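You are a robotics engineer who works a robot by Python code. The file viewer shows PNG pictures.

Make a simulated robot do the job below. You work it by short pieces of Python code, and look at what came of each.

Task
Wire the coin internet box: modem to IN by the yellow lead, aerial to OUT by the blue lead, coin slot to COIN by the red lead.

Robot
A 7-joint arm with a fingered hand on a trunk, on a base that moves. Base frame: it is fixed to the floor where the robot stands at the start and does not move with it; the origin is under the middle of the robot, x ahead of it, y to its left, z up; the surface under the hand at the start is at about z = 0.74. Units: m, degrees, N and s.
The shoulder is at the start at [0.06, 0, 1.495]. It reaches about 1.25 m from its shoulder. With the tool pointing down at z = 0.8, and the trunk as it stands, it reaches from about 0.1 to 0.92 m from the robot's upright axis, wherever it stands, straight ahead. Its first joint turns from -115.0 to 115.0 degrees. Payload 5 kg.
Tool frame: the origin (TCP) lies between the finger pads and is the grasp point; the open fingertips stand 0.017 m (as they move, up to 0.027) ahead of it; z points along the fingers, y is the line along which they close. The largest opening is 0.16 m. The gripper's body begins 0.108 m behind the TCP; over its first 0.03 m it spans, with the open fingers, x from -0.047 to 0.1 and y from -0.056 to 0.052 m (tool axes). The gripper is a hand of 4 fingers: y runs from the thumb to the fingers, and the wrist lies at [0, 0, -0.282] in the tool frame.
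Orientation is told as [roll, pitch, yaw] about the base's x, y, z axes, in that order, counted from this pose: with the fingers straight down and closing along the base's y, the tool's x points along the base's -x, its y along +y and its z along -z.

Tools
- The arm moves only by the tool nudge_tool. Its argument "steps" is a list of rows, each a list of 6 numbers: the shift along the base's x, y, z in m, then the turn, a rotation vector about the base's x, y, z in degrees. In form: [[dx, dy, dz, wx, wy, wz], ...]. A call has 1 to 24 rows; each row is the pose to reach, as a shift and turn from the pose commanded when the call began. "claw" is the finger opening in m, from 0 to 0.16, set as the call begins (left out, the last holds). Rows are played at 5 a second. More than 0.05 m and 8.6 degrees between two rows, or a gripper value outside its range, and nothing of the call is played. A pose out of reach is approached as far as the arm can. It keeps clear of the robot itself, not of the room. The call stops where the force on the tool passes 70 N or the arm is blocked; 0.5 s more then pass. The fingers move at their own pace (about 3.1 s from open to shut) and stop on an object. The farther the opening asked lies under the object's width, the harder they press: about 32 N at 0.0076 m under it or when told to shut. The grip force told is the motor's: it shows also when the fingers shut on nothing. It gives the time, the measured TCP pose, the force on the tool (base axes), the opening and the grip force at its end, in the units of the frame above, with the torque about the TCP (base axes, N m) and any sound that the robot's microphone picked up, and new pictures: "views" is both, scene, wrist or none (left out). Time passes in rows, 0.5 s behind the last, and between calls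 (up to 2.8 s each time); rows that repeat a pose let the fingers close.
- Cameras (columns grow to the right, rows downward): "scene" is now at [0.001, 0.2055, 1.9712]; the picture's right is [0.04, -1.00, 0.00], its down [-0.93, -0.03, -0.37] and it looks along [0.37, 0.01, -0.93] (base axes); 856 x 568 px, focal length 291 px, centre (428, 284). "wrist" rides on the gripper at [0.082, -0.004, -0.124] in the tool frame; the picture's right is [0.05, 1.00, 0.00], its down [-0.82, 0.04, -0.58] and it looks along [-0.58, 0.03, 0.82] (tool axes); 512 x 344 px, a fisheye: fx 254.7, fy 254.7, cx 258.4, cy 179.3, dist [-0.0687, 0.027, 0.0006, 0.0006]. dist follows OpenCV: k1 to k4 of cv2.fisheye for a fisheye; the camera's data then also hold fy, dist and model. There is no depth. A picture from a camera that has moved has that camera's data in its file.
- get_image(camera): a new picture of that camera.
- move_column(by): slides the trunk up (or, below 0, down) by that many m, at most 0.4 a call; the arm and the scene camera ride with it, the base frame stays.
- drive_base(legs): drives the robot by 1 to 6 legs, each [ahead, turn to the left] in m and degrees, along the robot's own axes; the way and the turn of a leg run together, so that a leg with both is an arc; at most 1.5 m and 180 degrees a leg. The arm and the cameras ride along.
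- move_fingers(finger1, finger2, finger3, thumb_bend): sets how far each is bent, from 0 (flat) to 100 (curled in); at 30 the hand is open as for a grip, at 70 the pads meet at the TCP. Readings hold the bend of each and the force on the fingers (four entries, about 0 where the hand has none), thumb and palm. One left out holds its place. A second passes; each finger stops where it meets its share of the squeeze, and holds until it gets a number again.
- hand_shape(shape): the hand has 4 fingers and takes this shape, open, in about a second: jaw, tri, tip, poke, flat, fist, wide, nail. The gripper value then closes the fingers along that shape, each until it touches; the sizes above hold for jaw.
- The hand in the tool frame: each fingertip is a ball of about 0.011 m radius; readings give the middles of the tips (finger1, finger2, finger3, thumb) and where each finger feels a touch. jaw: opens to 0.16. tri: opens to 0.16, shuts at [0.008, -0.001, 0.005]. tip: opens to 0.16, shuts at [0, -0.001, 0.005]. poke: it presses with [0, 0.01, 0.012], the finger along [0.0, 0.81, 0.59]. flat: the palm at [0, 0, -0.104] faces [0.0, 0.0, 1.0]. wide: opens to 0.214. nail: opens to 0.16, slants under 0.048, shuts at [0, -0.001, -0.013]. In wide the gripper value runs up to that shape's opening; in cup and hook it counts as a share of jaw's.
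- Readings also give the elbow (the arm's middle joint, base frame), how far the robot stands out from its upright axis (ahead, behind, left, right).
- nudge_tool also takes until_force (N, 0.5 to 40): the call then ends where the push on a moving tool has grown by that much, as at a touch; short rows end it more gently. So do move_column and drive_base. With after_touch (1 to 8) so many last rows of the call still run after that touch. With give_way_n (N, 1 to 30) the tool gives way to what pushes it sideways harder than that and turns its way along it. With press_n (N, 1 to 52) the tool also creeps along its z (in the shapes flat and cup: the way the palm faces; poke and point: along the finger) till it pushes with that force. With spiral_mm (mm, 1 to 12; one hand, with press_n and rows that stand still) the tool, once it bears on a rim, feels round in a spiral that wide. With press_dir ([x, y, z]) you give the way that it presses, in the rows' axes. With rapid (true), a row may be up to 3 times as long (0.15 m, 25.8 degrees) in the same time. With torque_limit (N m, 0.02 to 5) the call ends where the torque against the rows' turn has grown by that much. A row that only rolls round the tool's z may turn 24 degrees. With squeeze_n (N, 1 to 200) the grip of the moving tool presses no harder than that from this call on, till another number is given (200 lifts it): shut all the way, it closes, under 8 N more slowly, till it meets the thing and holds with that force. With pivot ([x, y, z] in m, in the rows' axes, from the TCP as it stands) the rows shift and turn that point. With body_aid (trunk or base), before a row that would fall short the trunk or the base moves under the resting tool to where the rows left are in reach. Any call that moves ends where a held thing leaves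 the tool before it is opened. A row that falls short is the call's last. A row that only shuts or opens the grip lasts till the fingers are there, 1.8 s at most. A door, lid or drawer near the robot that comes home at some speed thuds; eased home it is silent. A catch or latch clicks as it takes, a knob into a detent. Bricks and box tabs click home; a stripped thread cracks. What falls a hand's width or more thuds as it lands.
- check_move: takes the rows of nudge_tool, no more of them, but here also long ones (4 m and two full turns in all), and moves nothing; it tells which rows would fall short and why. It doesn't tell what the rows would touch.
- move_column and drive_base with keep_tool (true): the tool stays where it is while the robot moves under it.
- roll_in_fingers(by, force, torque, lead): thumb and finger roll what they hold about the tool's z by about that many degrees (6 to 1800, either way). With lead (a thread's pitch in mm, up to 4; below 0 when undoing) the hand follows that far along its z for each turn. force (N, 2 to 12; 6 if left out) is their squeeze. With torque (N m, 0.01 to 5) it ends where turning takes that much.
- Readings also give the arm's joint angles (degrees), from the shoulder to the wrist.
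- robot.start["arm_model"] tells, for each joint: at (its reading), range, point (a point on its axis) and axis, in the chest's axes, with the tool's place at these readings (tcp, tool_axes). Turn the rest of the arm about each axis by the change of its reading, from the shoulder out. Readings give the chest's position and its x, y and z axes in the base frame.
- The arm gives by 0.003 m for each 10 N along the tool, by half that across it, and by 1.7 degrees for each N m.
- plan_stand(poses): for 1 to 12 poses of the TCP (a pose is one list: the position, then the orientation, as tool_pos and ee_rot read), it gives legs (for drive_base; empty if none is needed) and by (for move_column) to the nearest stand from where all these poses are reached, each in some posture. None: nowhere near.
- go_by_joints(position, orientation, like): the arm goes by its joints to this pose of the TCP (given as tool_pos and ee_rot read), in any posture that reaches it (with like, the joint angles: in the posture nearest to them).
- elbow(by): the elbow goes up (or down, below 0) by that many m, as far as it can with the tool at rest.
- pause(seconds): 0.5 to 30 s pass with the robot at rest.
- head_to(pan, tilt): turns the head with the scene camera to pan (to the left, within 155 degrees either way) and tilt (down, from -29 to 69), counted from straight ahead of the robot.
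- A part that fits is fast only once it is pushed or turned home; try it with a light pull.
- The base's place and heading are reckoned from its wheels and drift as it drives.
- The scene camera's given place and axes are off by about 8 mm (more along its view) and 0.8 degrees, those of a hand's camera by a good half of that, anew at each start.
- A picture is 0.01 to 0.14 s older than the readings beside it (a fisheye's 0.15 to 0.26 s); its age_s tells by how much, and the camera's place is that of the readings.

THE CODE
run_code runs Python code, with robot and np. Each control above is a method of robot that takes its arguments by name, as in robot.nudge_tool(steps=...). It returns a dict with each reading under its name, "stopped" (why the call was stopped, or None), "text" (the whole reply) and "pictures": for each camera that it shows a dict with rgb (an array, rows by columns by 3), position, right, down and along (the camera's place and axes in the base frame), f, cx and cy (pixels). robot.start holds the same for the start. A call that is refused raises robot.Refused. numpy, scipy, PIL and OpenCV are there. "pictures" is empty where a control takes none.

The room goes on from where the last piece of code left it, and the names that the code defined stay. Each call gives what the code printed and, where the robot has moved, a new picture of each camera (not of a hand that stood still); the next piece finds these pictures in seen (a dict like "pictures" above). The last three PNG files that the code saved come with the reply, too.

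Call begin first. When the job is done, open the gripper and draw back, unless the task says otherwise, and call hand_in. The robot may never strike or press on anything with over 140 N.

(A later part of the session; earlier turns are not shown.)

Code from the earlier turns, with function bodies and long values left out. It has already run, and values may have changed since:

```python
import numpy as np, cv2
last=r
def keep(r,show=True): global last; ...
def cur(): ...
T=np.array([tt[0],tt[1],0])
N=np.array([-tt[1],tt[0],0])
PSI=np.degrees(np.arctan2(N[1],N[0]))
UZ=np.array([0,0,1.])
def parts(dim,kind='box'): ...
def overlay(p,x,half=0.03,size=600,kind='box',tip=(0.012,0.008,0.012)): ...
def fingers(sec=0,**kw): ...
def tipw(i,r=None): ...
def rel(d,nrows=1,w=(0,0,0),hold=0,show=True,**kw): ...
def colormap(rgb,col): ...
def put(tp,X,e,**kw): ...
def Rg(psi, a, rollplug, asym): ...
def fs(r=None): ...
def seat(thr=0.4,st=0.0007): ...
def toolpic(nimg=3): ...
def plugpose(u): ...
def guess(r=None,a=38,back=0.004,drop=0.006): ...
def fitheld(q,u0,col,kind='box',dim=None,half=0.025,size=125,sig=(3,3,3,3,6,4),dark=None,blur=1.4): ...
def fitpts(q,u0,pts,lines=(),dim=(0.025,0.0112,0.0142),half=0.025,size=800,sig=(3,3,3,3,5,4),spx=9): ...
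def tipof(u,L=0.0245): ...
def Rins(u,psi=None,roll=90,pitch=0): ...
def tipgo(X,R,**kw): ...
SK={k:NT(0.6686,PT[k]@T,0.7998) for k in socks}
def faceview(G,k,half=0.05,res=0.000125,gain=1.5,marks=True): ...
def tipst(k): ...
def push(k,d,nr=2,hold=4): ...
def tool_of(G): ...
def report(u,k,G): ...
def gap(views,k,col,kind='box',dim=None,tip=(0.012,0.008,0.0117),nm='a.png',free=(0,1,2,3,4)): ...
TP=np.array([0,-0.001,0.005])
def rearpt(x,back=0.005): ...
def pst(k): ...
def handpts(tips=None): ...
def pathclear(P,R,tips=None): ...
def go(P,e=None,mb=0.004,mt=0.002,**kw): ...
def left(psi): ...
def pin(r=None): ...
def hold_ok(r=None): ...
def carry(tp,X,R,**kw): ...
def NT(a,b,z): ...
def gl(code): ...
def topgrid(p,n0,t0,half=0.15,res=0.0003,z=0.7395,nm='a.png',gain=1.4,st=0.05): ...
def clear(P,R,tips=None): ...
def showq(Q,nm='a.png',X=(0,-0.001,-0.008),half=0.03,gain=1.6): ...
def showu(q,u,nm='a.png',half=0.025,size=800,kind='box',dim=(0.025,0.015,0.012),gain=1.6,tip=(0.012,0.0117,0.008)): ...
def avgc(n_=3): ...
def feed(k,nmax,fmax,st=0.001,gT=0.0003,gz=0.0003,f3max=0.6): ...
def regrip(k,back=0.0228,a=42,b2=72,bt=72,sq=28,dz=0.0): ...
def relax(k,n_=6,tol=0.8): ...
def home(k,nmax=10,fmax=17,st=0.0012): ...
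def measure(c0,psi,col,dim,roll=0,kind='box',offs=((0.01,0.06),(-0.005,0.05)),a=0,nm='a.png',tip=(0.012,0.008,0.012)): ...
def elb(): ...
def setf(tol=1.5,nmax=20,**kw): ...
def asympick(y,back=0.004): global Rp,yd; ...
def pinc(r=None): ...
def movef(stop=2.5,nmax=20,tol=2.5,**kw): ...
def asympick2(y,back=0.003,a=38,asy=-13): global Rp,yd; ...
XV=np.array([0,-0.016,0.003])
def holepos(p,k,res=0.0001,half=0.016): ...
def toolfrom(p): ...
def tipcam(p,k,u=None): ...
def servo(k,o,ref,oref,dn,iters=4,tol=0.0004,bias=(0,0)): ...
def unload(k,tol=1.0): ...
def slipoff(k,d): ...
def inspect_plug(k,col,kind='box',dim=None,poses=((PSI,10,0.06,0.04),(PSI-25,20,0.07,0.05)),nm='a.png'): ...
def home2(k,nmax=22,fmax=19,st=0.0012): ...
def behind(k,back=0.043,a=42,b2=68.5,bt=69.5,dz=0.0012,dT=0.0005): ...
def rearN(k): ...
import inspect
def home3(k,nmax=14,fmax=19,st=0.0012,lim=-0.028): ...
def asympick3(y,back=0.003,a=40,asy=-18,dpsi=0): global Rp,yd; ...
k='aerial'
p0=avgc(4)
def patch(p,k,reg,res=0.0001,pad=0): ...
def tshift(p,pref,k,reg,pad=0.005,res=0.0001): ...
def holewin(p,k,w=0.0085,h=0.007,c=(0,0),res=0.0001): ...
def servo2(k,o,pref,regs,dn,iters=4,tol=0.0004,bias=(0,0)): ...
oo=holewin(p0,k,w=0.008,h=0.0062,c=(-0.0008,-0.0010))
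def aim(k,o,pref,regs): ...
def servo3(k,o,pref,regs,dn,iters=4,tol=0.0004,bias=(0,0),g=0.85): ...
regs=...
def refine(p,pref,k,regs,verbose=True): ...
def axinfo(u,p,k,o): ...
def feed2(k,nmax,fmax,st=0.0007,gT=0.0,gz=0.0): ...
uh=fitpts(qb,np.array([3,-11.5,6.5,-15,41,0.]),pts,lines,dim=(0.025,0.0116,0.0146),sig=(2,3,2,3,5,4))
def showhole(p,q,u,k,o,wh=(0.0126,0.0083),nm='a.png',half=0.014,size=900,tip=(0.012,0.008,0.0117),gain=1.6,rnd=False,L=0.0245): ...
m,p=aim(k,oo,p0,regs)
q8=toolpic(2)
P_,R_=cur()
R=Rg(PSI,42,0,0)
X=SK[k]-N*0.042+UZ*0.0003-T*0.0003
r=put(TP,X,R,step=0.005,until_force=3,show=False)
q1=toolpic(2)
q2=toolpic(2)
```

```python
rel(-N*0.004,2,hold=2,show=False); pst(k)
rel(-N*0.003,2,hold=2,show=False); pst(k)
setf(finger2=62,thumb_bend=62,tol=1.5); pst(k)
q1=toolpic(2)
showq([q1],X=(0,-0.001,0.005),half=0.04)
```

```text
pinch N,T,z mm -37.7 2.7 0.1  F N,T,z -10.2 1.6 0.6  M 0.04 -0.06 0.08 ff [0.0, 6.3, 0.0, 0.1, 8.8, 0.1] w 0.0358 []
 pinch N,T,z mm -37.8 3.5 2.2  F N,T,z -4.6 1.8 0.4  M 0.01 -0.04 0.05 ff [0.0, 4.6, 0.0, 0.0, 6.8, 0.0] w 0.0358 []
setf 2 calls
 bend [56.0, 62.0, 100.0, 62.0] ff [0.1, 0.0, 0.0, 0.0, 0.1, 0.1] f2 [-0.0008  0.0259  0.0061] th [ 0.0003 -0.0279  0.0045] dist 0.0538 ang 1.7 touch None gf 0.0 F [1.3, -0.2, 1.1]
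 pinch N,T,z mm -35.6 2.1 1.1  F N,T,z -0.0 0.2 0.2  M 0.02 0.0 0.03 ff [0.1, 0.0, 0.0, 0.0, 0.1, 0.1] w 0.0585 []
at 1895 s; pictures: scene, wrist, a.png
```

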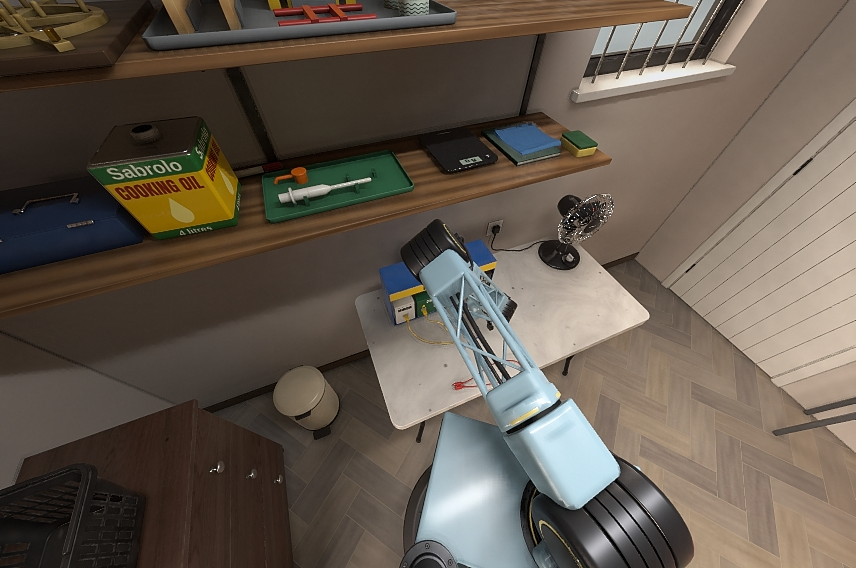

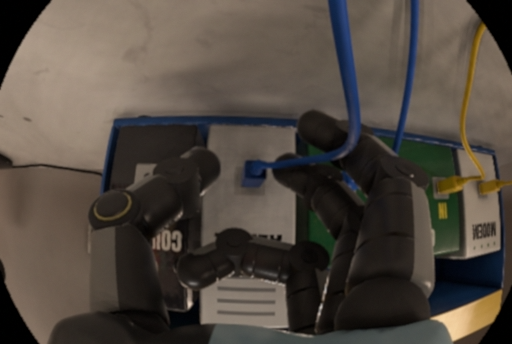

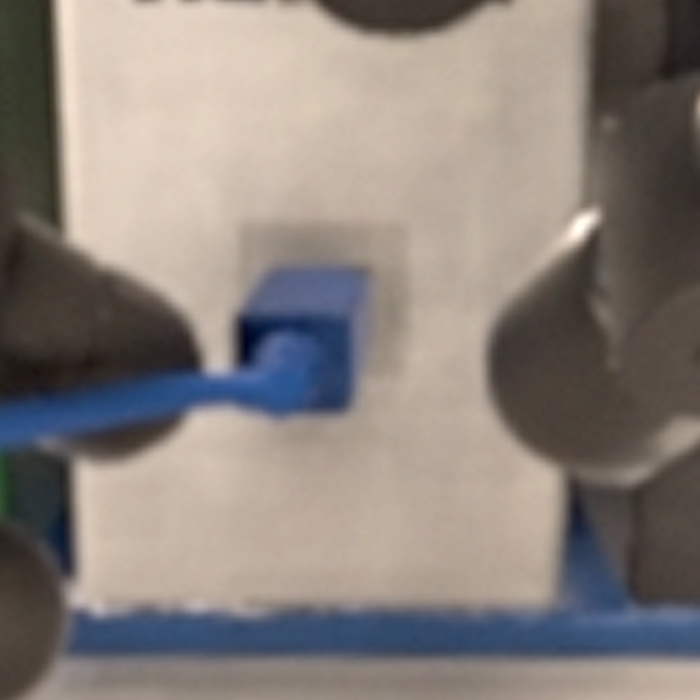

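```python
R=Rg(PSI,42,0,0); X=SK[k]-N*0.041+UZ*0.0003-T*0.0003
r=put(TP,X,R,step=0.003,show=False)
rel([0,0,0],hold=2,show=False,squeeze_n=28); pst(k)
q0=toolpic(2)
fingers(0.5,finger2=69.5); fs(); pst(k)
q1=toolpic(2)
fingers(0.5,thumb_bend=69.5); fs(); pst(k)
q2=toolpic(2)
showq([q0,q1,q2],X=(0,-0.001,0.005))
```

```text
pinch N,T,z mm -40.6 0.4 1.1  F N,T,z 0.1 0.1 -0.0  M 0.01 -0.01 -0.02 ff [0.1, 0.0, 0.0, 0.1, 0.1, 0.0] w 0.0585 []
bend [56.0, 69.0, 100.0, 62.0] ff [0.0, 0.2, 0.0, 0.1, 0.0, 0.0] tips [[0.0305, 0.0391, 0.0073], [-0.0006, 0.0126, 0.0069], [-0.03, -0.0243, -0.052], [0.0003, -0.0279, 0.0045]] w 0.0585 gf 0.2
 bend [56.0, 69.0, 100.0, 62.0] ff [0.0, 0.2, 0.0, 0.1, 0.0, 0.0] f2 [-0.0006  0.0126  0.0069] th [ 0.0003 -0.0279  0.0045] dist 0.0406 ang 3.4 touch None gf 0.2 F [-0.5, 0.3, 0.7]
 pinch N,T,z mm -40.5 0.3 1.1  F N,T,z 0.2 -0.4 -0.0  M -0.03 0.01 0.01 ff [0.0, 0.2, 0.0, 0.1, 0.0, 0.0] w 0.0585 []
bend [56.0, 69.0, 100.0, 69.0] ff [0.1, 0.3, 0.0, 0.0, 0.3, 0.0] tips [[0.0305, 0.0391, 0.0073], [-0.0006, 0.0126, 0.0069], [-0.03, -0.0243, -0.052], [-0.0004, -0.0154, 0.004]] w 0.0465 gf 0.3
 bend [56.0, 69.0, 100.0, 69.0] ff [0.1, 0.3, 0.0, 0.0, 0.3, 0.0] f2 [-0.0006  0.0126  0.0069] th [-0.0004 -0.0154  0.004 ] dist 0.0282 ang 5.9 touch None gf 0.3 F [0.3, 0.7, -0.6]
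 pinch N,T,z mm -40.6 0.4 1.1  F N,T,z 0.2 0.2 -0.3  M 0.02 -0.05 -0.01 ff [0.1, 0.3, 0.0, 0.0, 0.3, 0.0] w 0.0465 []
at 1899 s; pictures: scene, wrist, a.png
```

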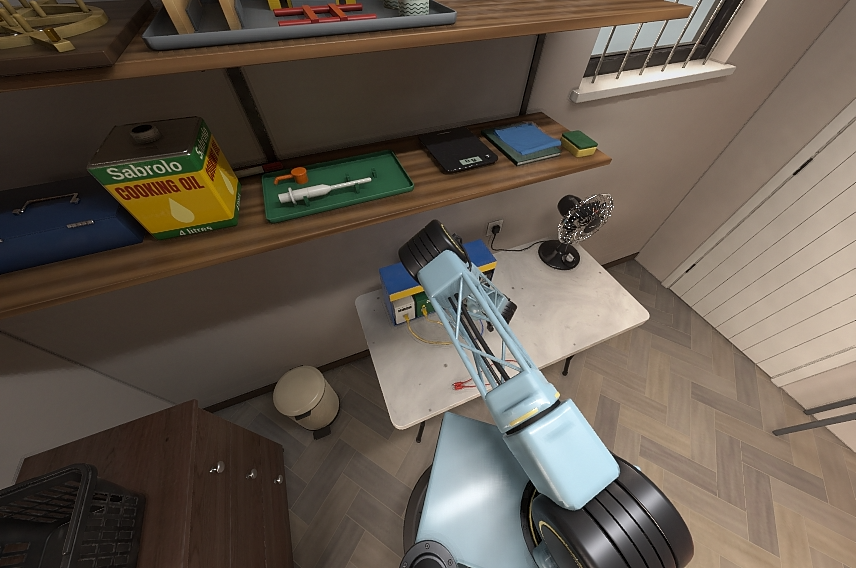

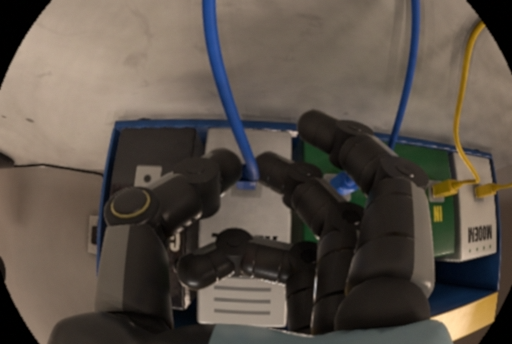

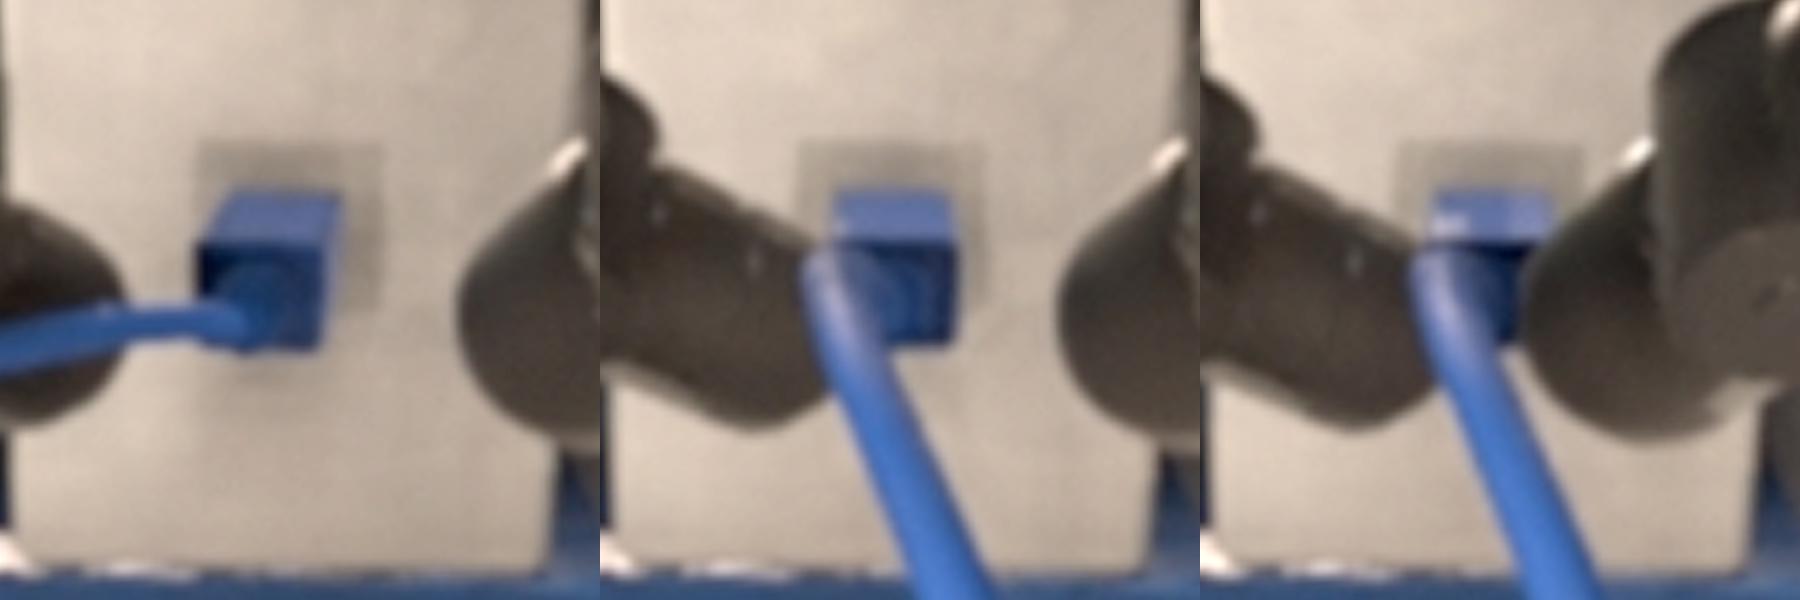

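```python
fingers(0.5,finger2=70.2,thumb_bend=70.3); fs(); pst(k)
home3(k,nmax=16,fmax=16,st=0.0011,lim=-0.029)
showq([toolpic(2)],X=(0,-0.001,0.005))
```

```text
bend [56.0, 68.0, 100.0, 71.0] ff [0.0, 3.7, 0.0, 0.0, 3.8, 0.0] tips [[0.0305, 0.0391, 0.0073], [0.0001, 0.0157, 0.0075], [-0.03, -0.0243, -0.052], [-0.0004, -0.0096, 0.0018]] w 0.042 gf 3.6
 bend [56.0, 68.0, 100.0, 71.0] ff [0.0, 3.7, 0.0, 0.0, 3.8, 0.0] f2 [0.0001 0.0157 0.0075] th [-0.0004 -0.0096  0.0018] dist 0.0259 ang 12.7 touch [None, [-0.0009, 0.0056, 0.0076], None, [-0.0013, 0.0002, 0.0055]] gf 3.6 F [1.3, 0.3, 0.3]
 pinch N,T,z mm -40.3 0.6 1.2  F N,T,z 0.5 0.6 -0.1  M -0.01 0.0 0.0 ff [0.0, 3.7, 0.0, 0.0, 3.8, 0.0] w 0.042 []
 pinch N,T,z mm -40.2 0.4 1.0  F N,T,z 0.3 0.2 0.3  M 0.01 -0.0 0.0 ff [0.1, 3.9, 0.0, 0.0, 4.0, 0.0] w 0.042 []
      touch N [-37.3, -39.3] dist 0.0259
 pinch N,T,z mm -41.1 1.0 -0.8  F N,T,z -2.7 -0.3 -0.0  M -0.01 0.04 0.04 ff [0.0, 4.6, 0.1, 0.0, 4.2, 0.1] w 0.0418 []
      touch N [-37.9, -40.0] dist 0.0252
 pinch N,T,z mm -40.6 1.1 -1.1  F N,T,z -5.1 -0.2 0.5  M 0.04 -0.03 0.04 ff [0.0, 5.0, 0.1, 0.1, 4.7, 0.0] w 0.0419 []
      touch N [-38.1, -40.5] dist 0.0252
 pinch N,T,z mm -39.4 -0.1 -0.4  F N,T,z -5.3 -0.2 -0.2  M 0.04 -0.03 0.04 ff [0.1, 5.0, 0.0, 0.1, 5.3, 0.1] w 0.0418 []
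      touch N [-37.3, -39.8] dist 0.0252
 pinch N,T,z mm -38.7 -0.2 -1.0  F N,T,z -7.4 -0.6 -0.1  M -0.01 -0.02 0.04 ff [0.1, 5.5, 0.0, 0.0, 5.9, 0.0] w 0.0413 []
      touch N [-37.8, -38.2] dist 0.0251
 pinch N,T,z mm -38.4 -0.4 -0.6  F N,T,z -7.8 -0.2 -0.1  M 0.01 -0.0 0.06 ff [0.0, 5.4, 0.1, 0.1, 6.0, 0.0] w 0.0413 []
      touch N [-36.6, -37.5] dist 0.0259
 pinch N,T,z mm -36.6 0.8 -2.8  F N,T,z -8.6 -0.2 0.4  M 0.0 -0.04 0.04 ff [0.0, 5.8, 0.0, 0.1, 6.4, 0.0] w 0.0412 []
      touch N [-35.9, -35.9] dist 0.0245
 pinch N,T,z mm -35.3 -1.0 -0.6  F N,T,z -8.3 -1.7 0.3  M 0.01 -0.05 0.07 ff [0.0, 8.8, 0.0, 0.1, 0.5, 0.0] w 0.0527 []
      touch N [-28.5, -27.7] dist 0.0305
 pinch N,T,z mm -35.1 3.6 -0.2  F N,T,z -7.5 2.4 -0.2  M 0.08 -0.01 0.01 ff [0.1, 8.1, 0.0, 0.0, 8.7, 0.0] w 0.041 []
      touch N [-29.6, -32.1] dist 0.026
 pinch N,T,z mm -35.1 3.5 -0.4  F N,T,z -10.6 2.2 0.3  M 0.03 -0.04 0.04 ff [0.0, 9.1, 0.0, 0.1, 9.6, 0.1] w 0.0409 []
      touch N [-27.8, -31.7] dist 0.026
 pinch N,T,z mm -32.8 0.1 -1.6  F N,T,z -11.4 -1.2 0.0  M 0.0 -0.05 0.09 ff [0.1, 10.7, 0.1, 0.1, 0.0, 0.0] w 0.0521 []
      touch N [-26.3] dist 0.0306
 pinch N,T,z mm -34.4 2.1 0.4  F N,T,z -8.4 0.1 0.6  M 0.05 -0.01 0.08 ff [0.1, 10.1, 0.0, 0.1, 7.7, 0.0] w 0.0407 ['heard: snap']
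      touch N [-28.1, -32.9] dist 0.0242
at 1911 s; pictures: scene, wrist, a.png
```

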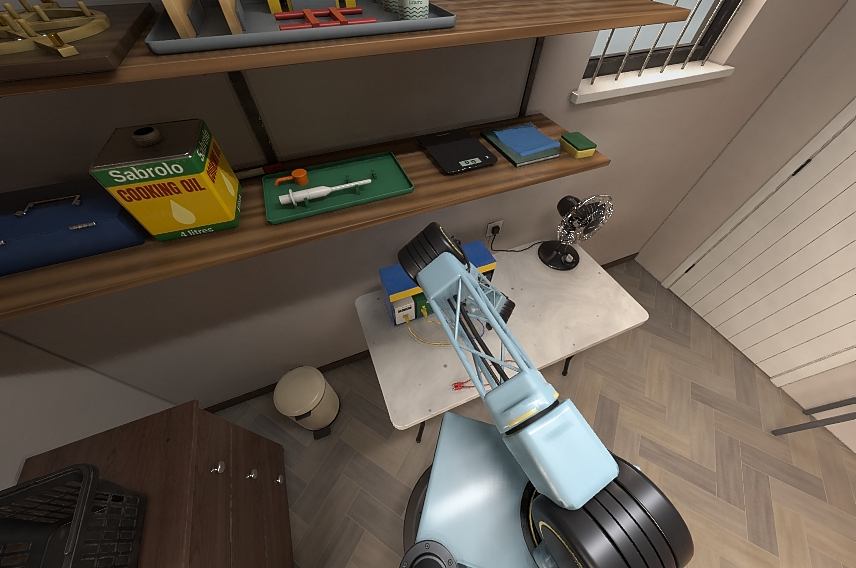

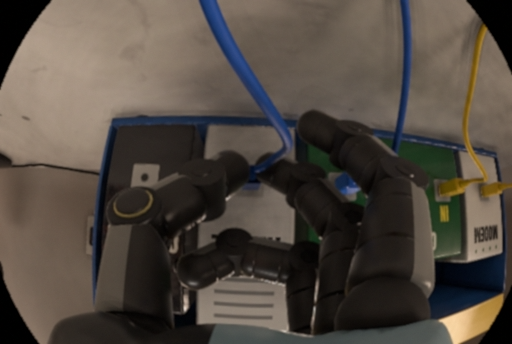

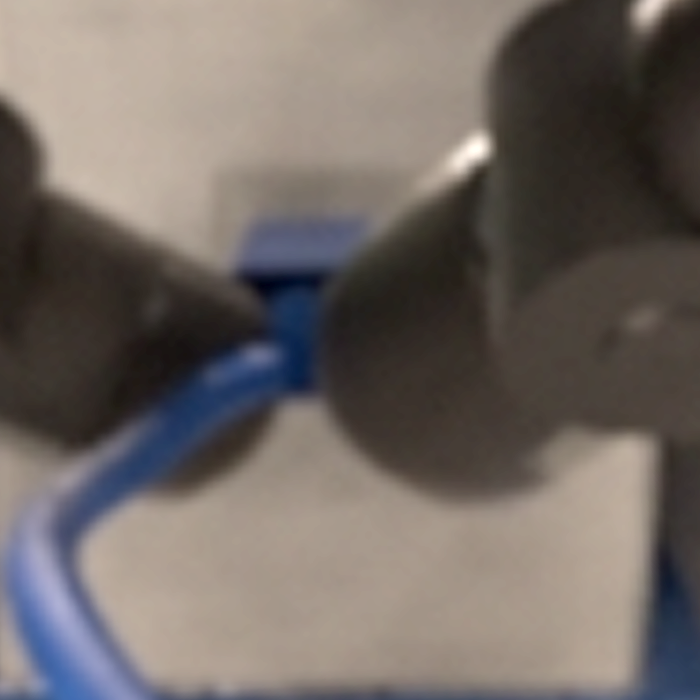

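```python
rel(-N*0.002,1,hold=1,show=False,squeeze_n=5); pst(k)
setf(finger2=62,thumb_bend=60,tol=1.5); pst(k)
r=rel(UZ*0.045-N*0.003,6,show=False,until_force=2.5); fs(); print(r['stopped'])
x,V=inspect_plug(k,'blue')
```

```text
pinch N,T,z mm -31.9 0.2 -0.5  F N,T,z -5.2 -0.2 0.5  M 0.02 -0.01 0.01 ff [0.1, 4.1, 0.1, 0.0, 2.6, 0.1] w 0.0453 []
setf 3 calls
 bend [56.0, 61.0, 100.0, 61.0] ff [0.0, 0.0, 0.0, 0.0, 0.1, 0.0] f2 [-0.0002  0.0281  0.0081] th [ 0.0006 -0.0318  0.0053] dist 0.06 ang 2.7 touch None gf 0.1 F [-0.7, 0.2, -0.2]
 pinch N,T,z mm -29.9 1.1 -0.9  F N,T,z -0.2 -0.1 -0.0  M 0.0 0.0 0.02 ff [0.0, 0.0, 0.0, 0.0, 0.1, 0.0] w 0.0623 []
 bend [56.0, 61.0, 100.0, 61.0] ff [0.1, 0.1, 0.1, 0.0, 0.0, 0.1] f2 [-0.0002  0.0281  0.0081] th [ 0.0005 -0.0335  0.0054] dist 0.0617 ang 2.5 touch None gf 0.0 F [-0.3, -0.9, -0.4]
None
fit c [630.8569 256.3514 799.8   ] ypr [37.648  0.    90.   ] dim [25. 12. 15.] rms 0.20219948816453803
aerial shoulder N,T,z mm -0.0 -1.6 0.0 yaw 0.0
at 1922 s; pictures: scene, wrist, a.png
```

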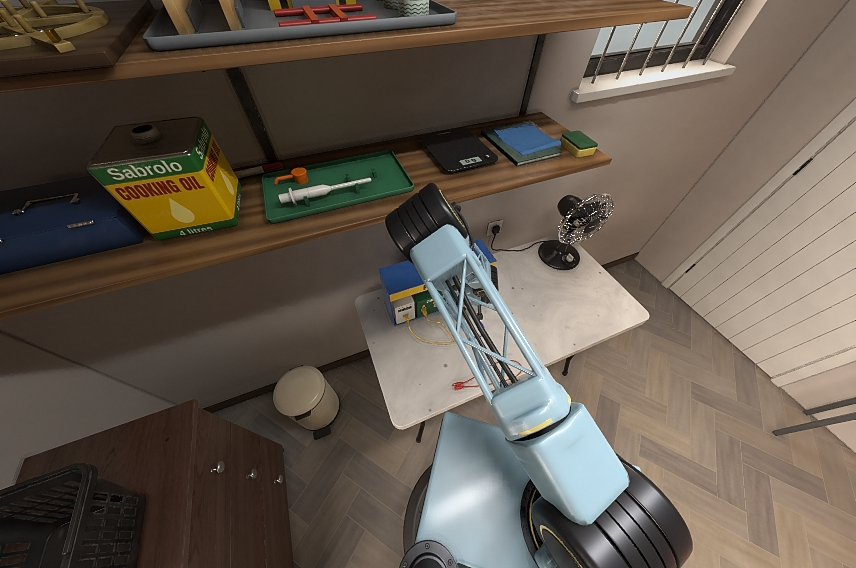

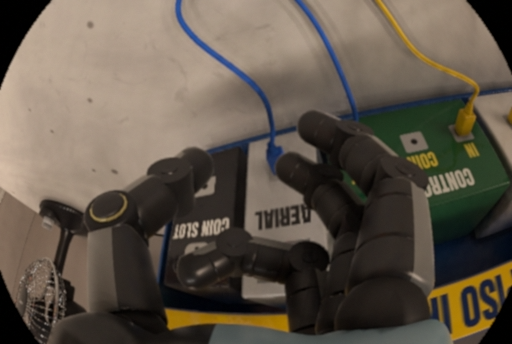

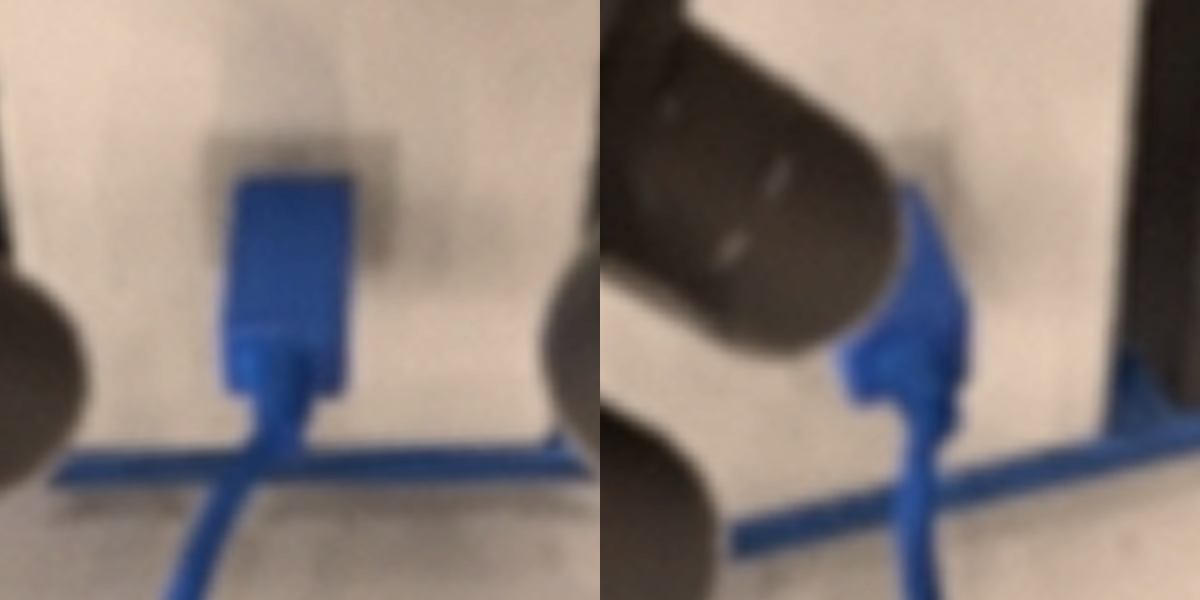

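```python
go(NT(0.54,0.15,0.90),Rg(PSI,5,0,0),show=False)
go(NT(0.40,0.10,0.90),Rg(PSI+30,0,0,0),show=False)
keep(robot.hand_shape(shape='nail'),False); keep(robot.pause(seconds=1),False); print(last['fingertips'],last['bend'])
rel([0,0,0],hold=8,show=False,claw=0.025,squeeze_n=5); print(last['fingertips'],last['bend'])
qn=toolpic(2)
rel([0,0,0],hold=8,show=False,claw=0.012); print(last['fingertips'],last['bend'])
qn2=toolpic(2)
rel([0,0,0],hold=10,show=False,claw=0.1)
go(NT(0.36,0.10,0.90),Rg(PSI,0,0,0),show=False); keep(robot.pause(seconds=0.6),False); p=avgc(2)
topgrid(p,0.45,0.1,half=0.25,res=0.0005,z=0.743,nm='b.png')
showq([qn,qn2],X=(0,0,-0.01),half=0.06)
```

```text
[[0.0303, 0.1243, -0.0146], [0.0002, 0.0907, 0.0061], [-0.0299, 0.1231, -0.0128], [-0.0002, -0.0927, 0.0041]] [2.0, 30.0, 2.0, 30.0]
[[0.0302, 0.1251, -0.0155], [0.0, 0.0236, -0.012], [-0.0298, 0.1248, -0.0149], [0.0004, -0.0264, -0.0138]] [1.0, 69.0, 2.0, 54.0]
[[0.03, 0.1236, -0.0131], [-0.0001, 0.0159, -0.0114], [-0.0298, 0.1248, -0.0149], [-0.0005, -0.0189, -0.0144]] [2.0, 72.0, 2.0, 57.0]
at 1940 s; pictures: scene, wrist, b.png, a.png
```

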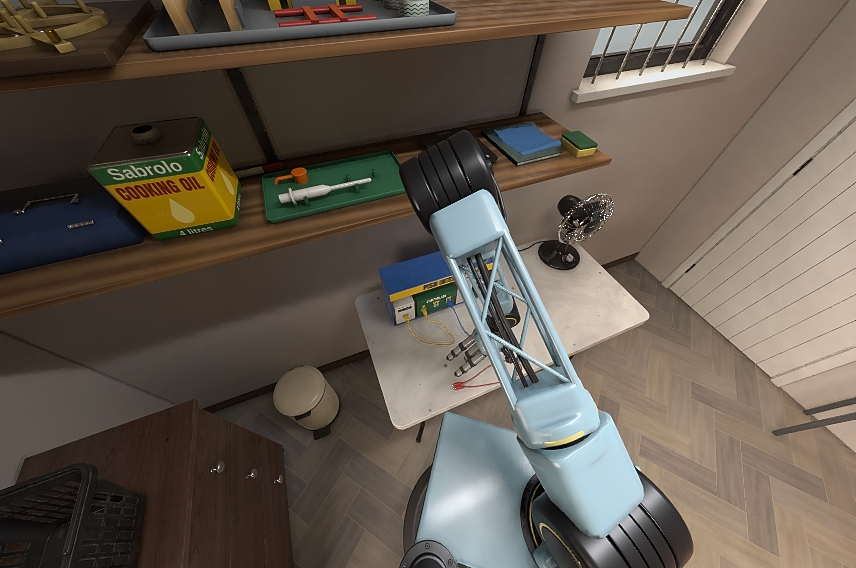

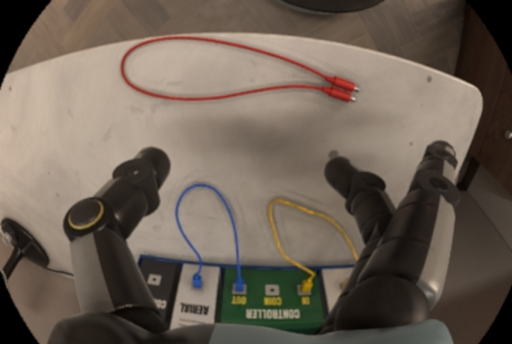

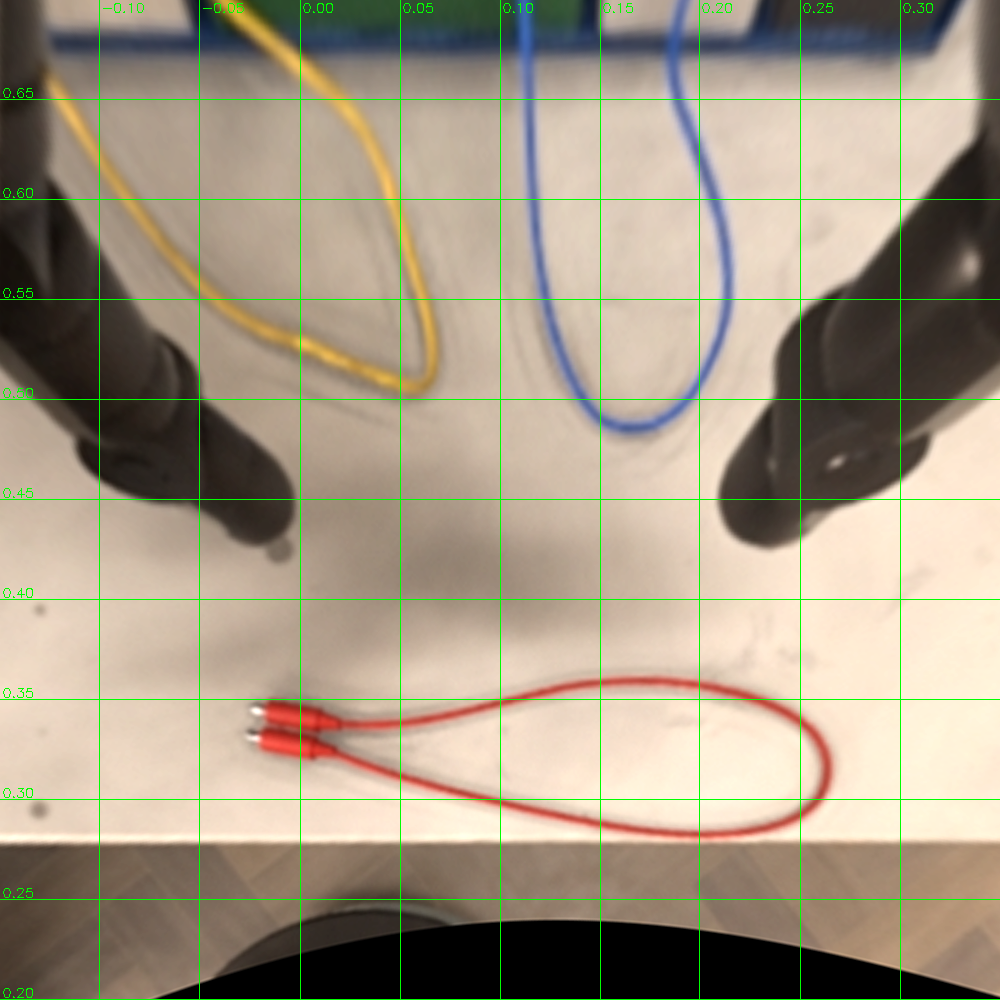

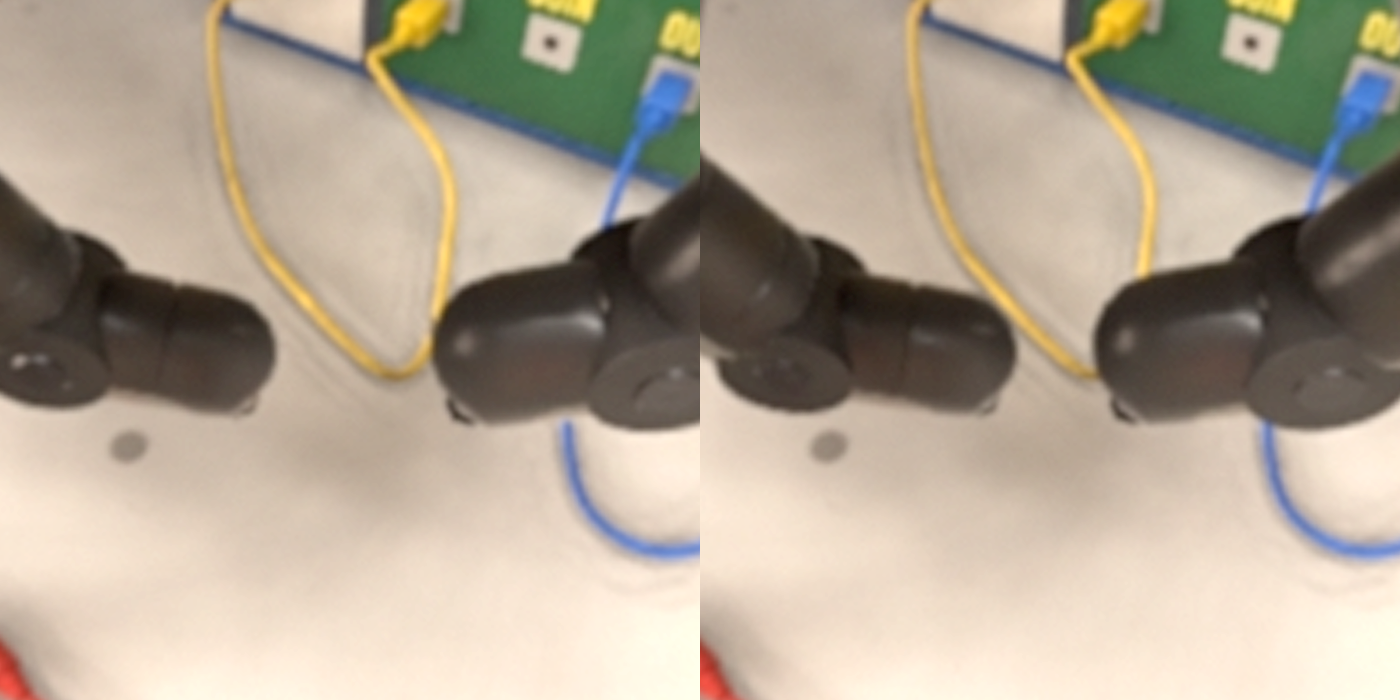

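```python
rel([0,0,0],hold=6,show=False,claw=0.14); fs(); print(last['fingertips'])
go(NT(0.345,0.01,0.81),Rg(PSI,0,0,0),show=False); keep(robot.pause(seconds=0.6),False); p=avgc(3); elb()
topgrid(p,0.335,0.02,half=0.07,res=0.00015,z=0.7455,nm='b.png',st=0.01,gain=1.2)
```

```text
bend [2.0, 35.0, 2.0, 35.0] ff [0.0, 0.1, 0.0, 0.0, 0.0, 0.0] f2 [-0.0003  0.0808  0.0073] th [ 0.0004 -0.084   0.0051] dist 0.1648 ang 0.8 touch None gf 0.1 F [-0.6, 0.6, 0.5]
[[0.03, 0.1236, -0.0131], [-0.0003, 0.0808, 0.0073], [-0.0298, 0.1248, -0.0149], [0.0004, -0.084, 0.0051]]
elbow N,T,z 0.399 -0.175 1.509 joints [-55.2, 68.5, -24.8, 129.0, -57.1, -27.6, -28.2]
at 1944 s; pictures: scene, wrist, b.png
```

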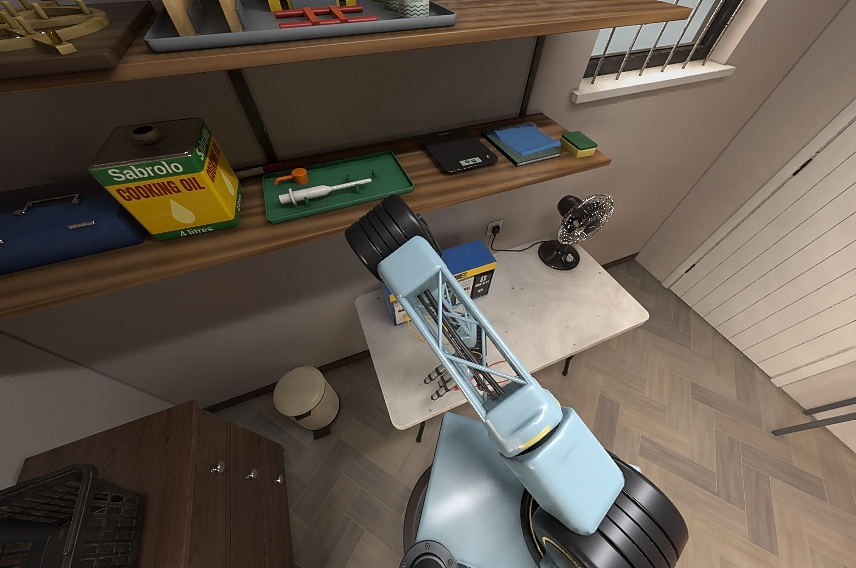

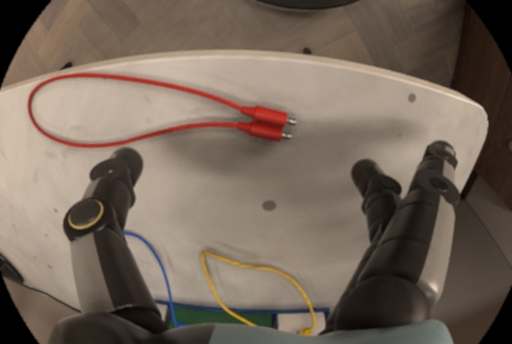

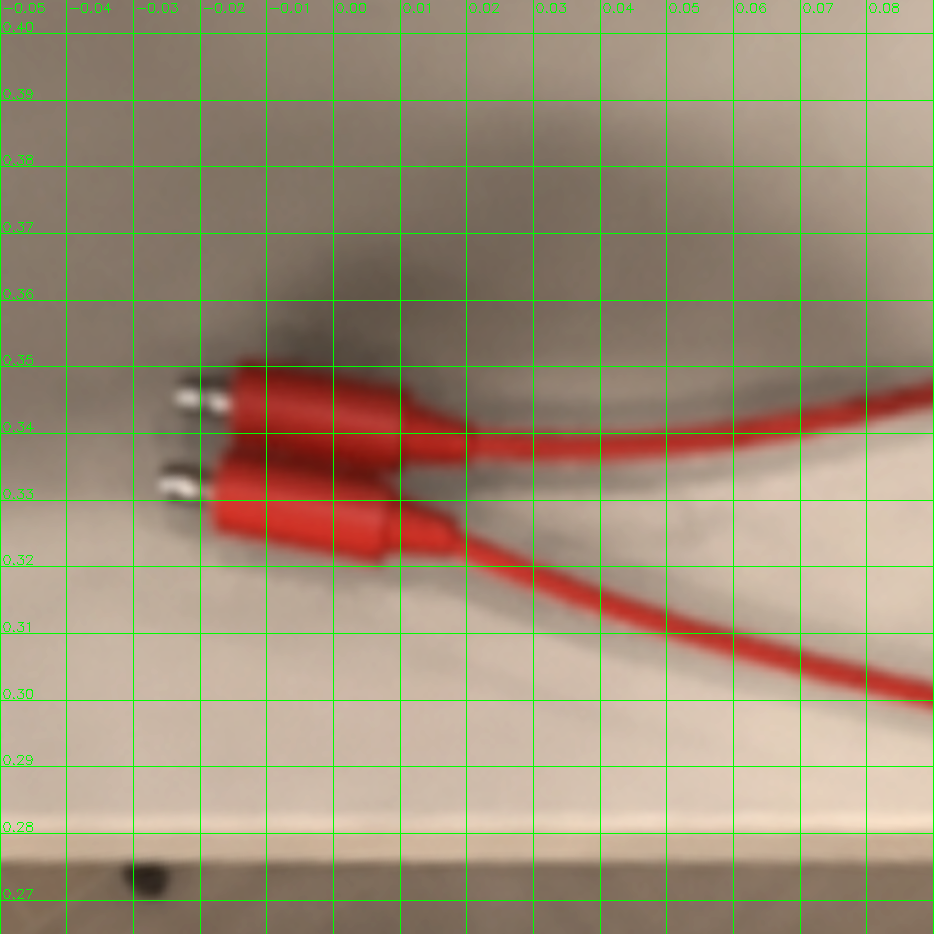

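```python
F2=np.array([0,0.0808,0.0068]); Rf=Rg(PSI,0,0,-5)
put(F2,NT(0.3265,0.038,0.785),Rf,show=False)
r=put(F2,NT(0.3265,0.038,0.758),Rf,step=0.006,until_force=2.5,show=False,mt=-0.003); print(r['stopped'])
seat(); rel(UZ*0.001,1,hold=1,show=False); fs()
zf=tipw(1)[2]; print(zf)
for n_,t_ in ((0.336,0.030),(0.346,0.018),(0.356,0.006)):
    put(F2,NT(n_,t_,zf),Rf,step=0.003,show=False,mt=-0.004); fs()
keep(robot.pause(seconds=0.5),False); p=avgc(2)
topgrid(p,0.345,0.02,half=0.07,res=0.00015,z=0.7455,nm='b.png',st=0.01,gain=1.4)
```

```text
None
 bend [2.0, 35.0, 2.0, 35.0] ff [0.0, 1.9, 0.0, 0.0, 0.0, 0.0] f2 [-0.0003  0.0808  0.0073] th [ 0.0004 -0.084   0.0051] dist 0.1648 ang 0.8 touch [None, [0.0026, 0.0879, 0.0178], None, None] gf 0.1 F [0.1, -0.1, 1.7]
  balls [array([0.2822, 0.1704, 0.7495]), array([0.381 , 0.0395, 0.766 ])]
 bend [2.0, 35.0, 2.0, 35.0] ff [0.0, 0.2, 0.0, 0.0, 0.1, 0.0] f2 [-0.0004  0.0806  0.0057] th [ 0.0004 -0.084   0.0051] dist 0.1646 ang 0.2 touch None gf 0.1 F [-0.8, 0.3, -0.3]
0.7510984110073866
 bend [2.0, 35.0, 2.0, 35.0] ff [0.0, 0.0, 0.1, 0.1, 0.0, 0.1] f2 [-0.0001  0.0816  0.0072] th [ 0.0004 -0.084   0.0051] dist 0.1656 ang 0.7 touch None gf 0.1 F [0.2, 0.0, -0.1]
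 bend [2.0, 35.0, 2.0, 35.0] ff [0.0, 0.0, 0.0, 0.0, 0.0, 0.0] f2 [-0.0001  0.0816  0.0072] th [ 0.0004 -0.084   0.0051] dist 0.1656 ang 0.7 touch None gf 0.1 F [-0.2, -0.7, 0.0]
 bend [2.0, 35.0, 2.0, 35.0] ff [0.1, 0.5, 0.0, 0.1, 0.0, 0.0] f2 [-0.0001  0.0816  0.0072] th [ 0.0004 -0.084   0.0051] dist 0.1656 ang 0.7 touch [None, [0.0031, 0.0879, 0.0171], None, None] gf 0.1 F [0.5, 0.3, 1.4]
at 1960 s; pictures: scene, wrist, b.png
```

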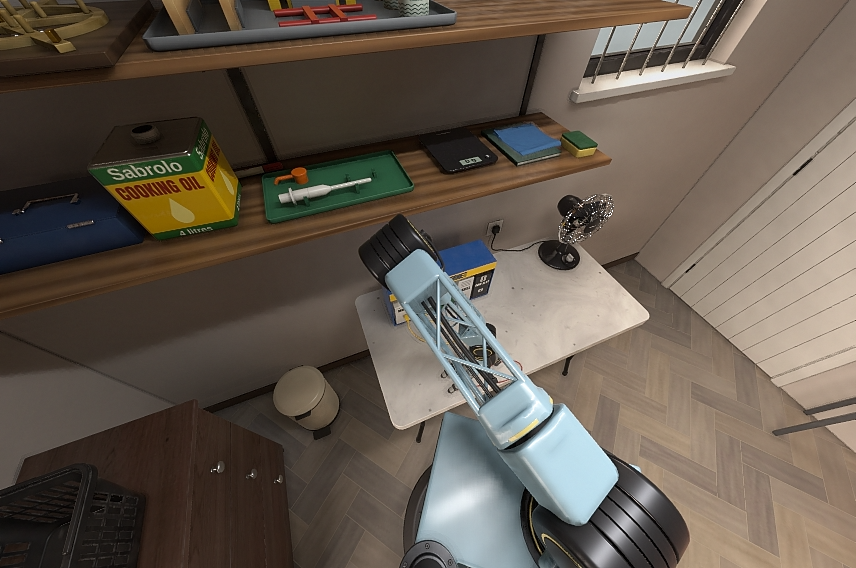

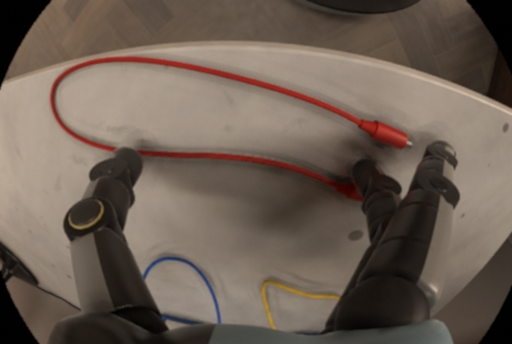

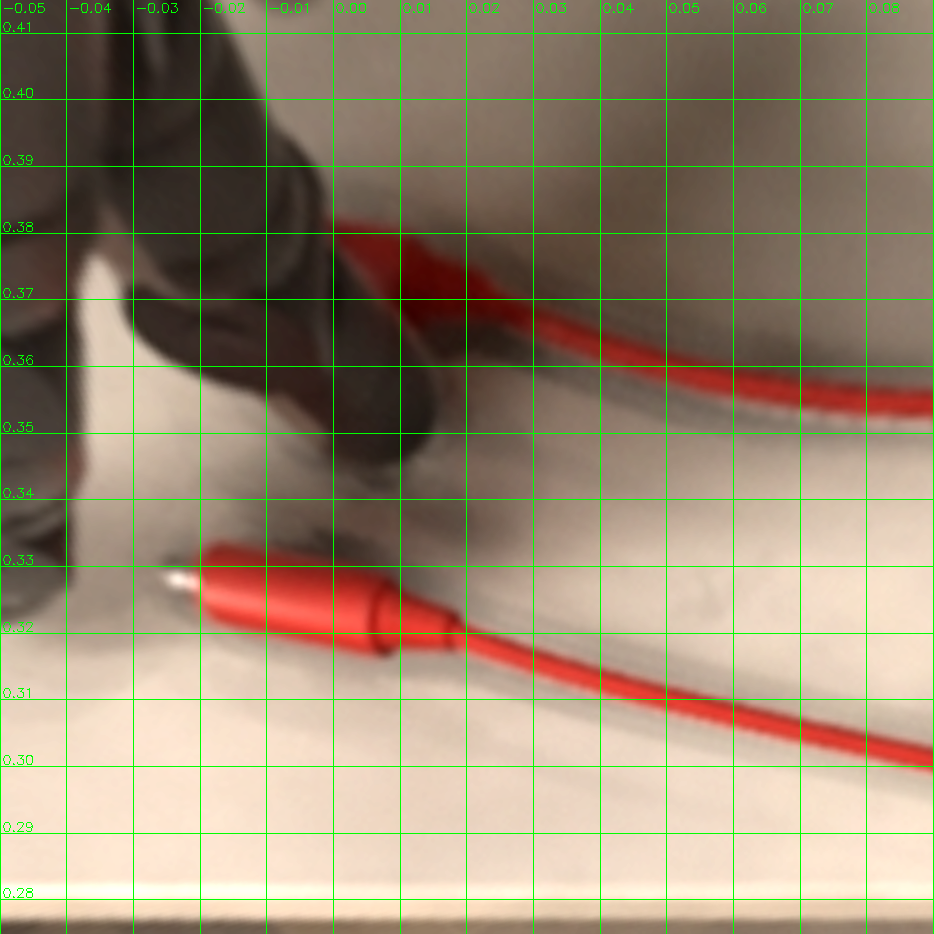

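```python
put(F2,NT(0.366,0.001,zf+0.0005),Rf,step=0.003,show=False,mt=-0.004); fs()
put(F2,NT(0.382,0.001,zf+0.0005),Rf,step=0.003,show=False,mt=-0.004); fs()
rel(-N*0.004+UZ*0.006,2,show=False); rel(UZ*0.05,4,show=False)
go(NT(0.385,0.0,0.81),Rg(115,0,0,0),show=False); keep(robot.pause(seconds=0.6),False); p=avgc(3); elb()
topgrid(p,0.365,0.02,half=0.08,res=0.00018,z=0.7455,nm='b.png',st=0.01,gain=1.2)
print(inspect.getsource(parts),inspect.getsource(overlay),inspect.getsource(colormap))
```

```text
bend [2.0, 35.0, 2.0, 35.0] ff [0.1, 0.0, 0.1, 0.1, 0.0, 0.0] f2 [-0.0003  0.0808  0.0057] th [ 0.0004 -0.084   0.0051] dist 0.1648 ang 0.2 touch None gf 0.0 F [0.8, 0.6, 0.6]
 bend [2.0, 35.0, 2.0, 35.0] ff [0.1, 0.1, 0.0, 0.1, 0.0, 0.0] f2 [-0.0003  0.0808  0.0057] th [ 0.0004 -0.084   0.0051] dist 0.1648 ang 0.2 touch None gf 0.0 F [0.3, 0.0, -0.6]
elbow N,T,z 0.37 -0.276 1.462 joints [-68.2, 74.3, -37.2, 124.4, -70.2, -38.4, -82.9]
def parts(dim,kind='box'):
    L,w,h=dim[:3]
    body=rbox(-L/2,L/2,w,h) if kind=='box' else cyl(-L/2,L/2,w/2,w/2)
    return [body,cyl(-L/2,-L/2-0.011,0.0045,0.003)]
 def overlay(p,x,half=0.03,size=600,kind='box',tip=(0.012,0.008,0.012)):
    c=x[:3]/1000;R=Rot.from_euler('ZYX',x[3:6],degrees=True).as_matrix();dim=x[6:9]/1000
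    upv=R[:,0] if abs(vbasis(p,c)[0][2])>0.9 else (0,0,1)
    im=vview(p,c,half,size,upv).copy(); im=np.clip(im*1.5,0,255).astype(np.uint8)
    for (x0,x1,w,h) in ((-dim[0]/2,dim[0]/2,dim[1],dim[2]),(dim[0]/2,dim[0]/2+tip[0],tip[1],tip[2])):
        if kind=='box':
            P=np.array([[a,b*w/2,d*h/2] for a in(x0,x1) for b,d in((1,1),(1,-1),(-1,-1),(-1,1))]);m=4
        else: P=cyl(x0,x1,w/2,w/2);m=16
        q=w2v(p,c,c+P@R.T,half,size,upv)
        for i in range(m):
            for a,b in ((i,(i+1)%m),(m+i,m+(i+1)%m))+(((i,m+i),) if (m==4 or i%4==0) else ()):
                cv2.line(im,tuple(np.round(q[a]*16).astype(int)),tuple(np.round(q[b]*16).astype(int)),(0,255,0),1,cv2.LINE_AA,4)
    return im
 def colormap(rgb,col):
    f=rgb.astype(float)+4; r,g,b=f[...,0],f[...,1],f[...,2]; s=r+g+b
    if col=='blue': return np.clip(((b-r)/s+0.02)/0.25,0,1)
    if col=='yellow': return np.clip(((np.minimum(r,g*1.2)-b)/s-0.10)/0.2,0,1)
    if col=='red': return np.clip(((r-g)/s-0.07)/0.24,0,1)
at 1968 s; pictures: scene, wrist, b.png
```

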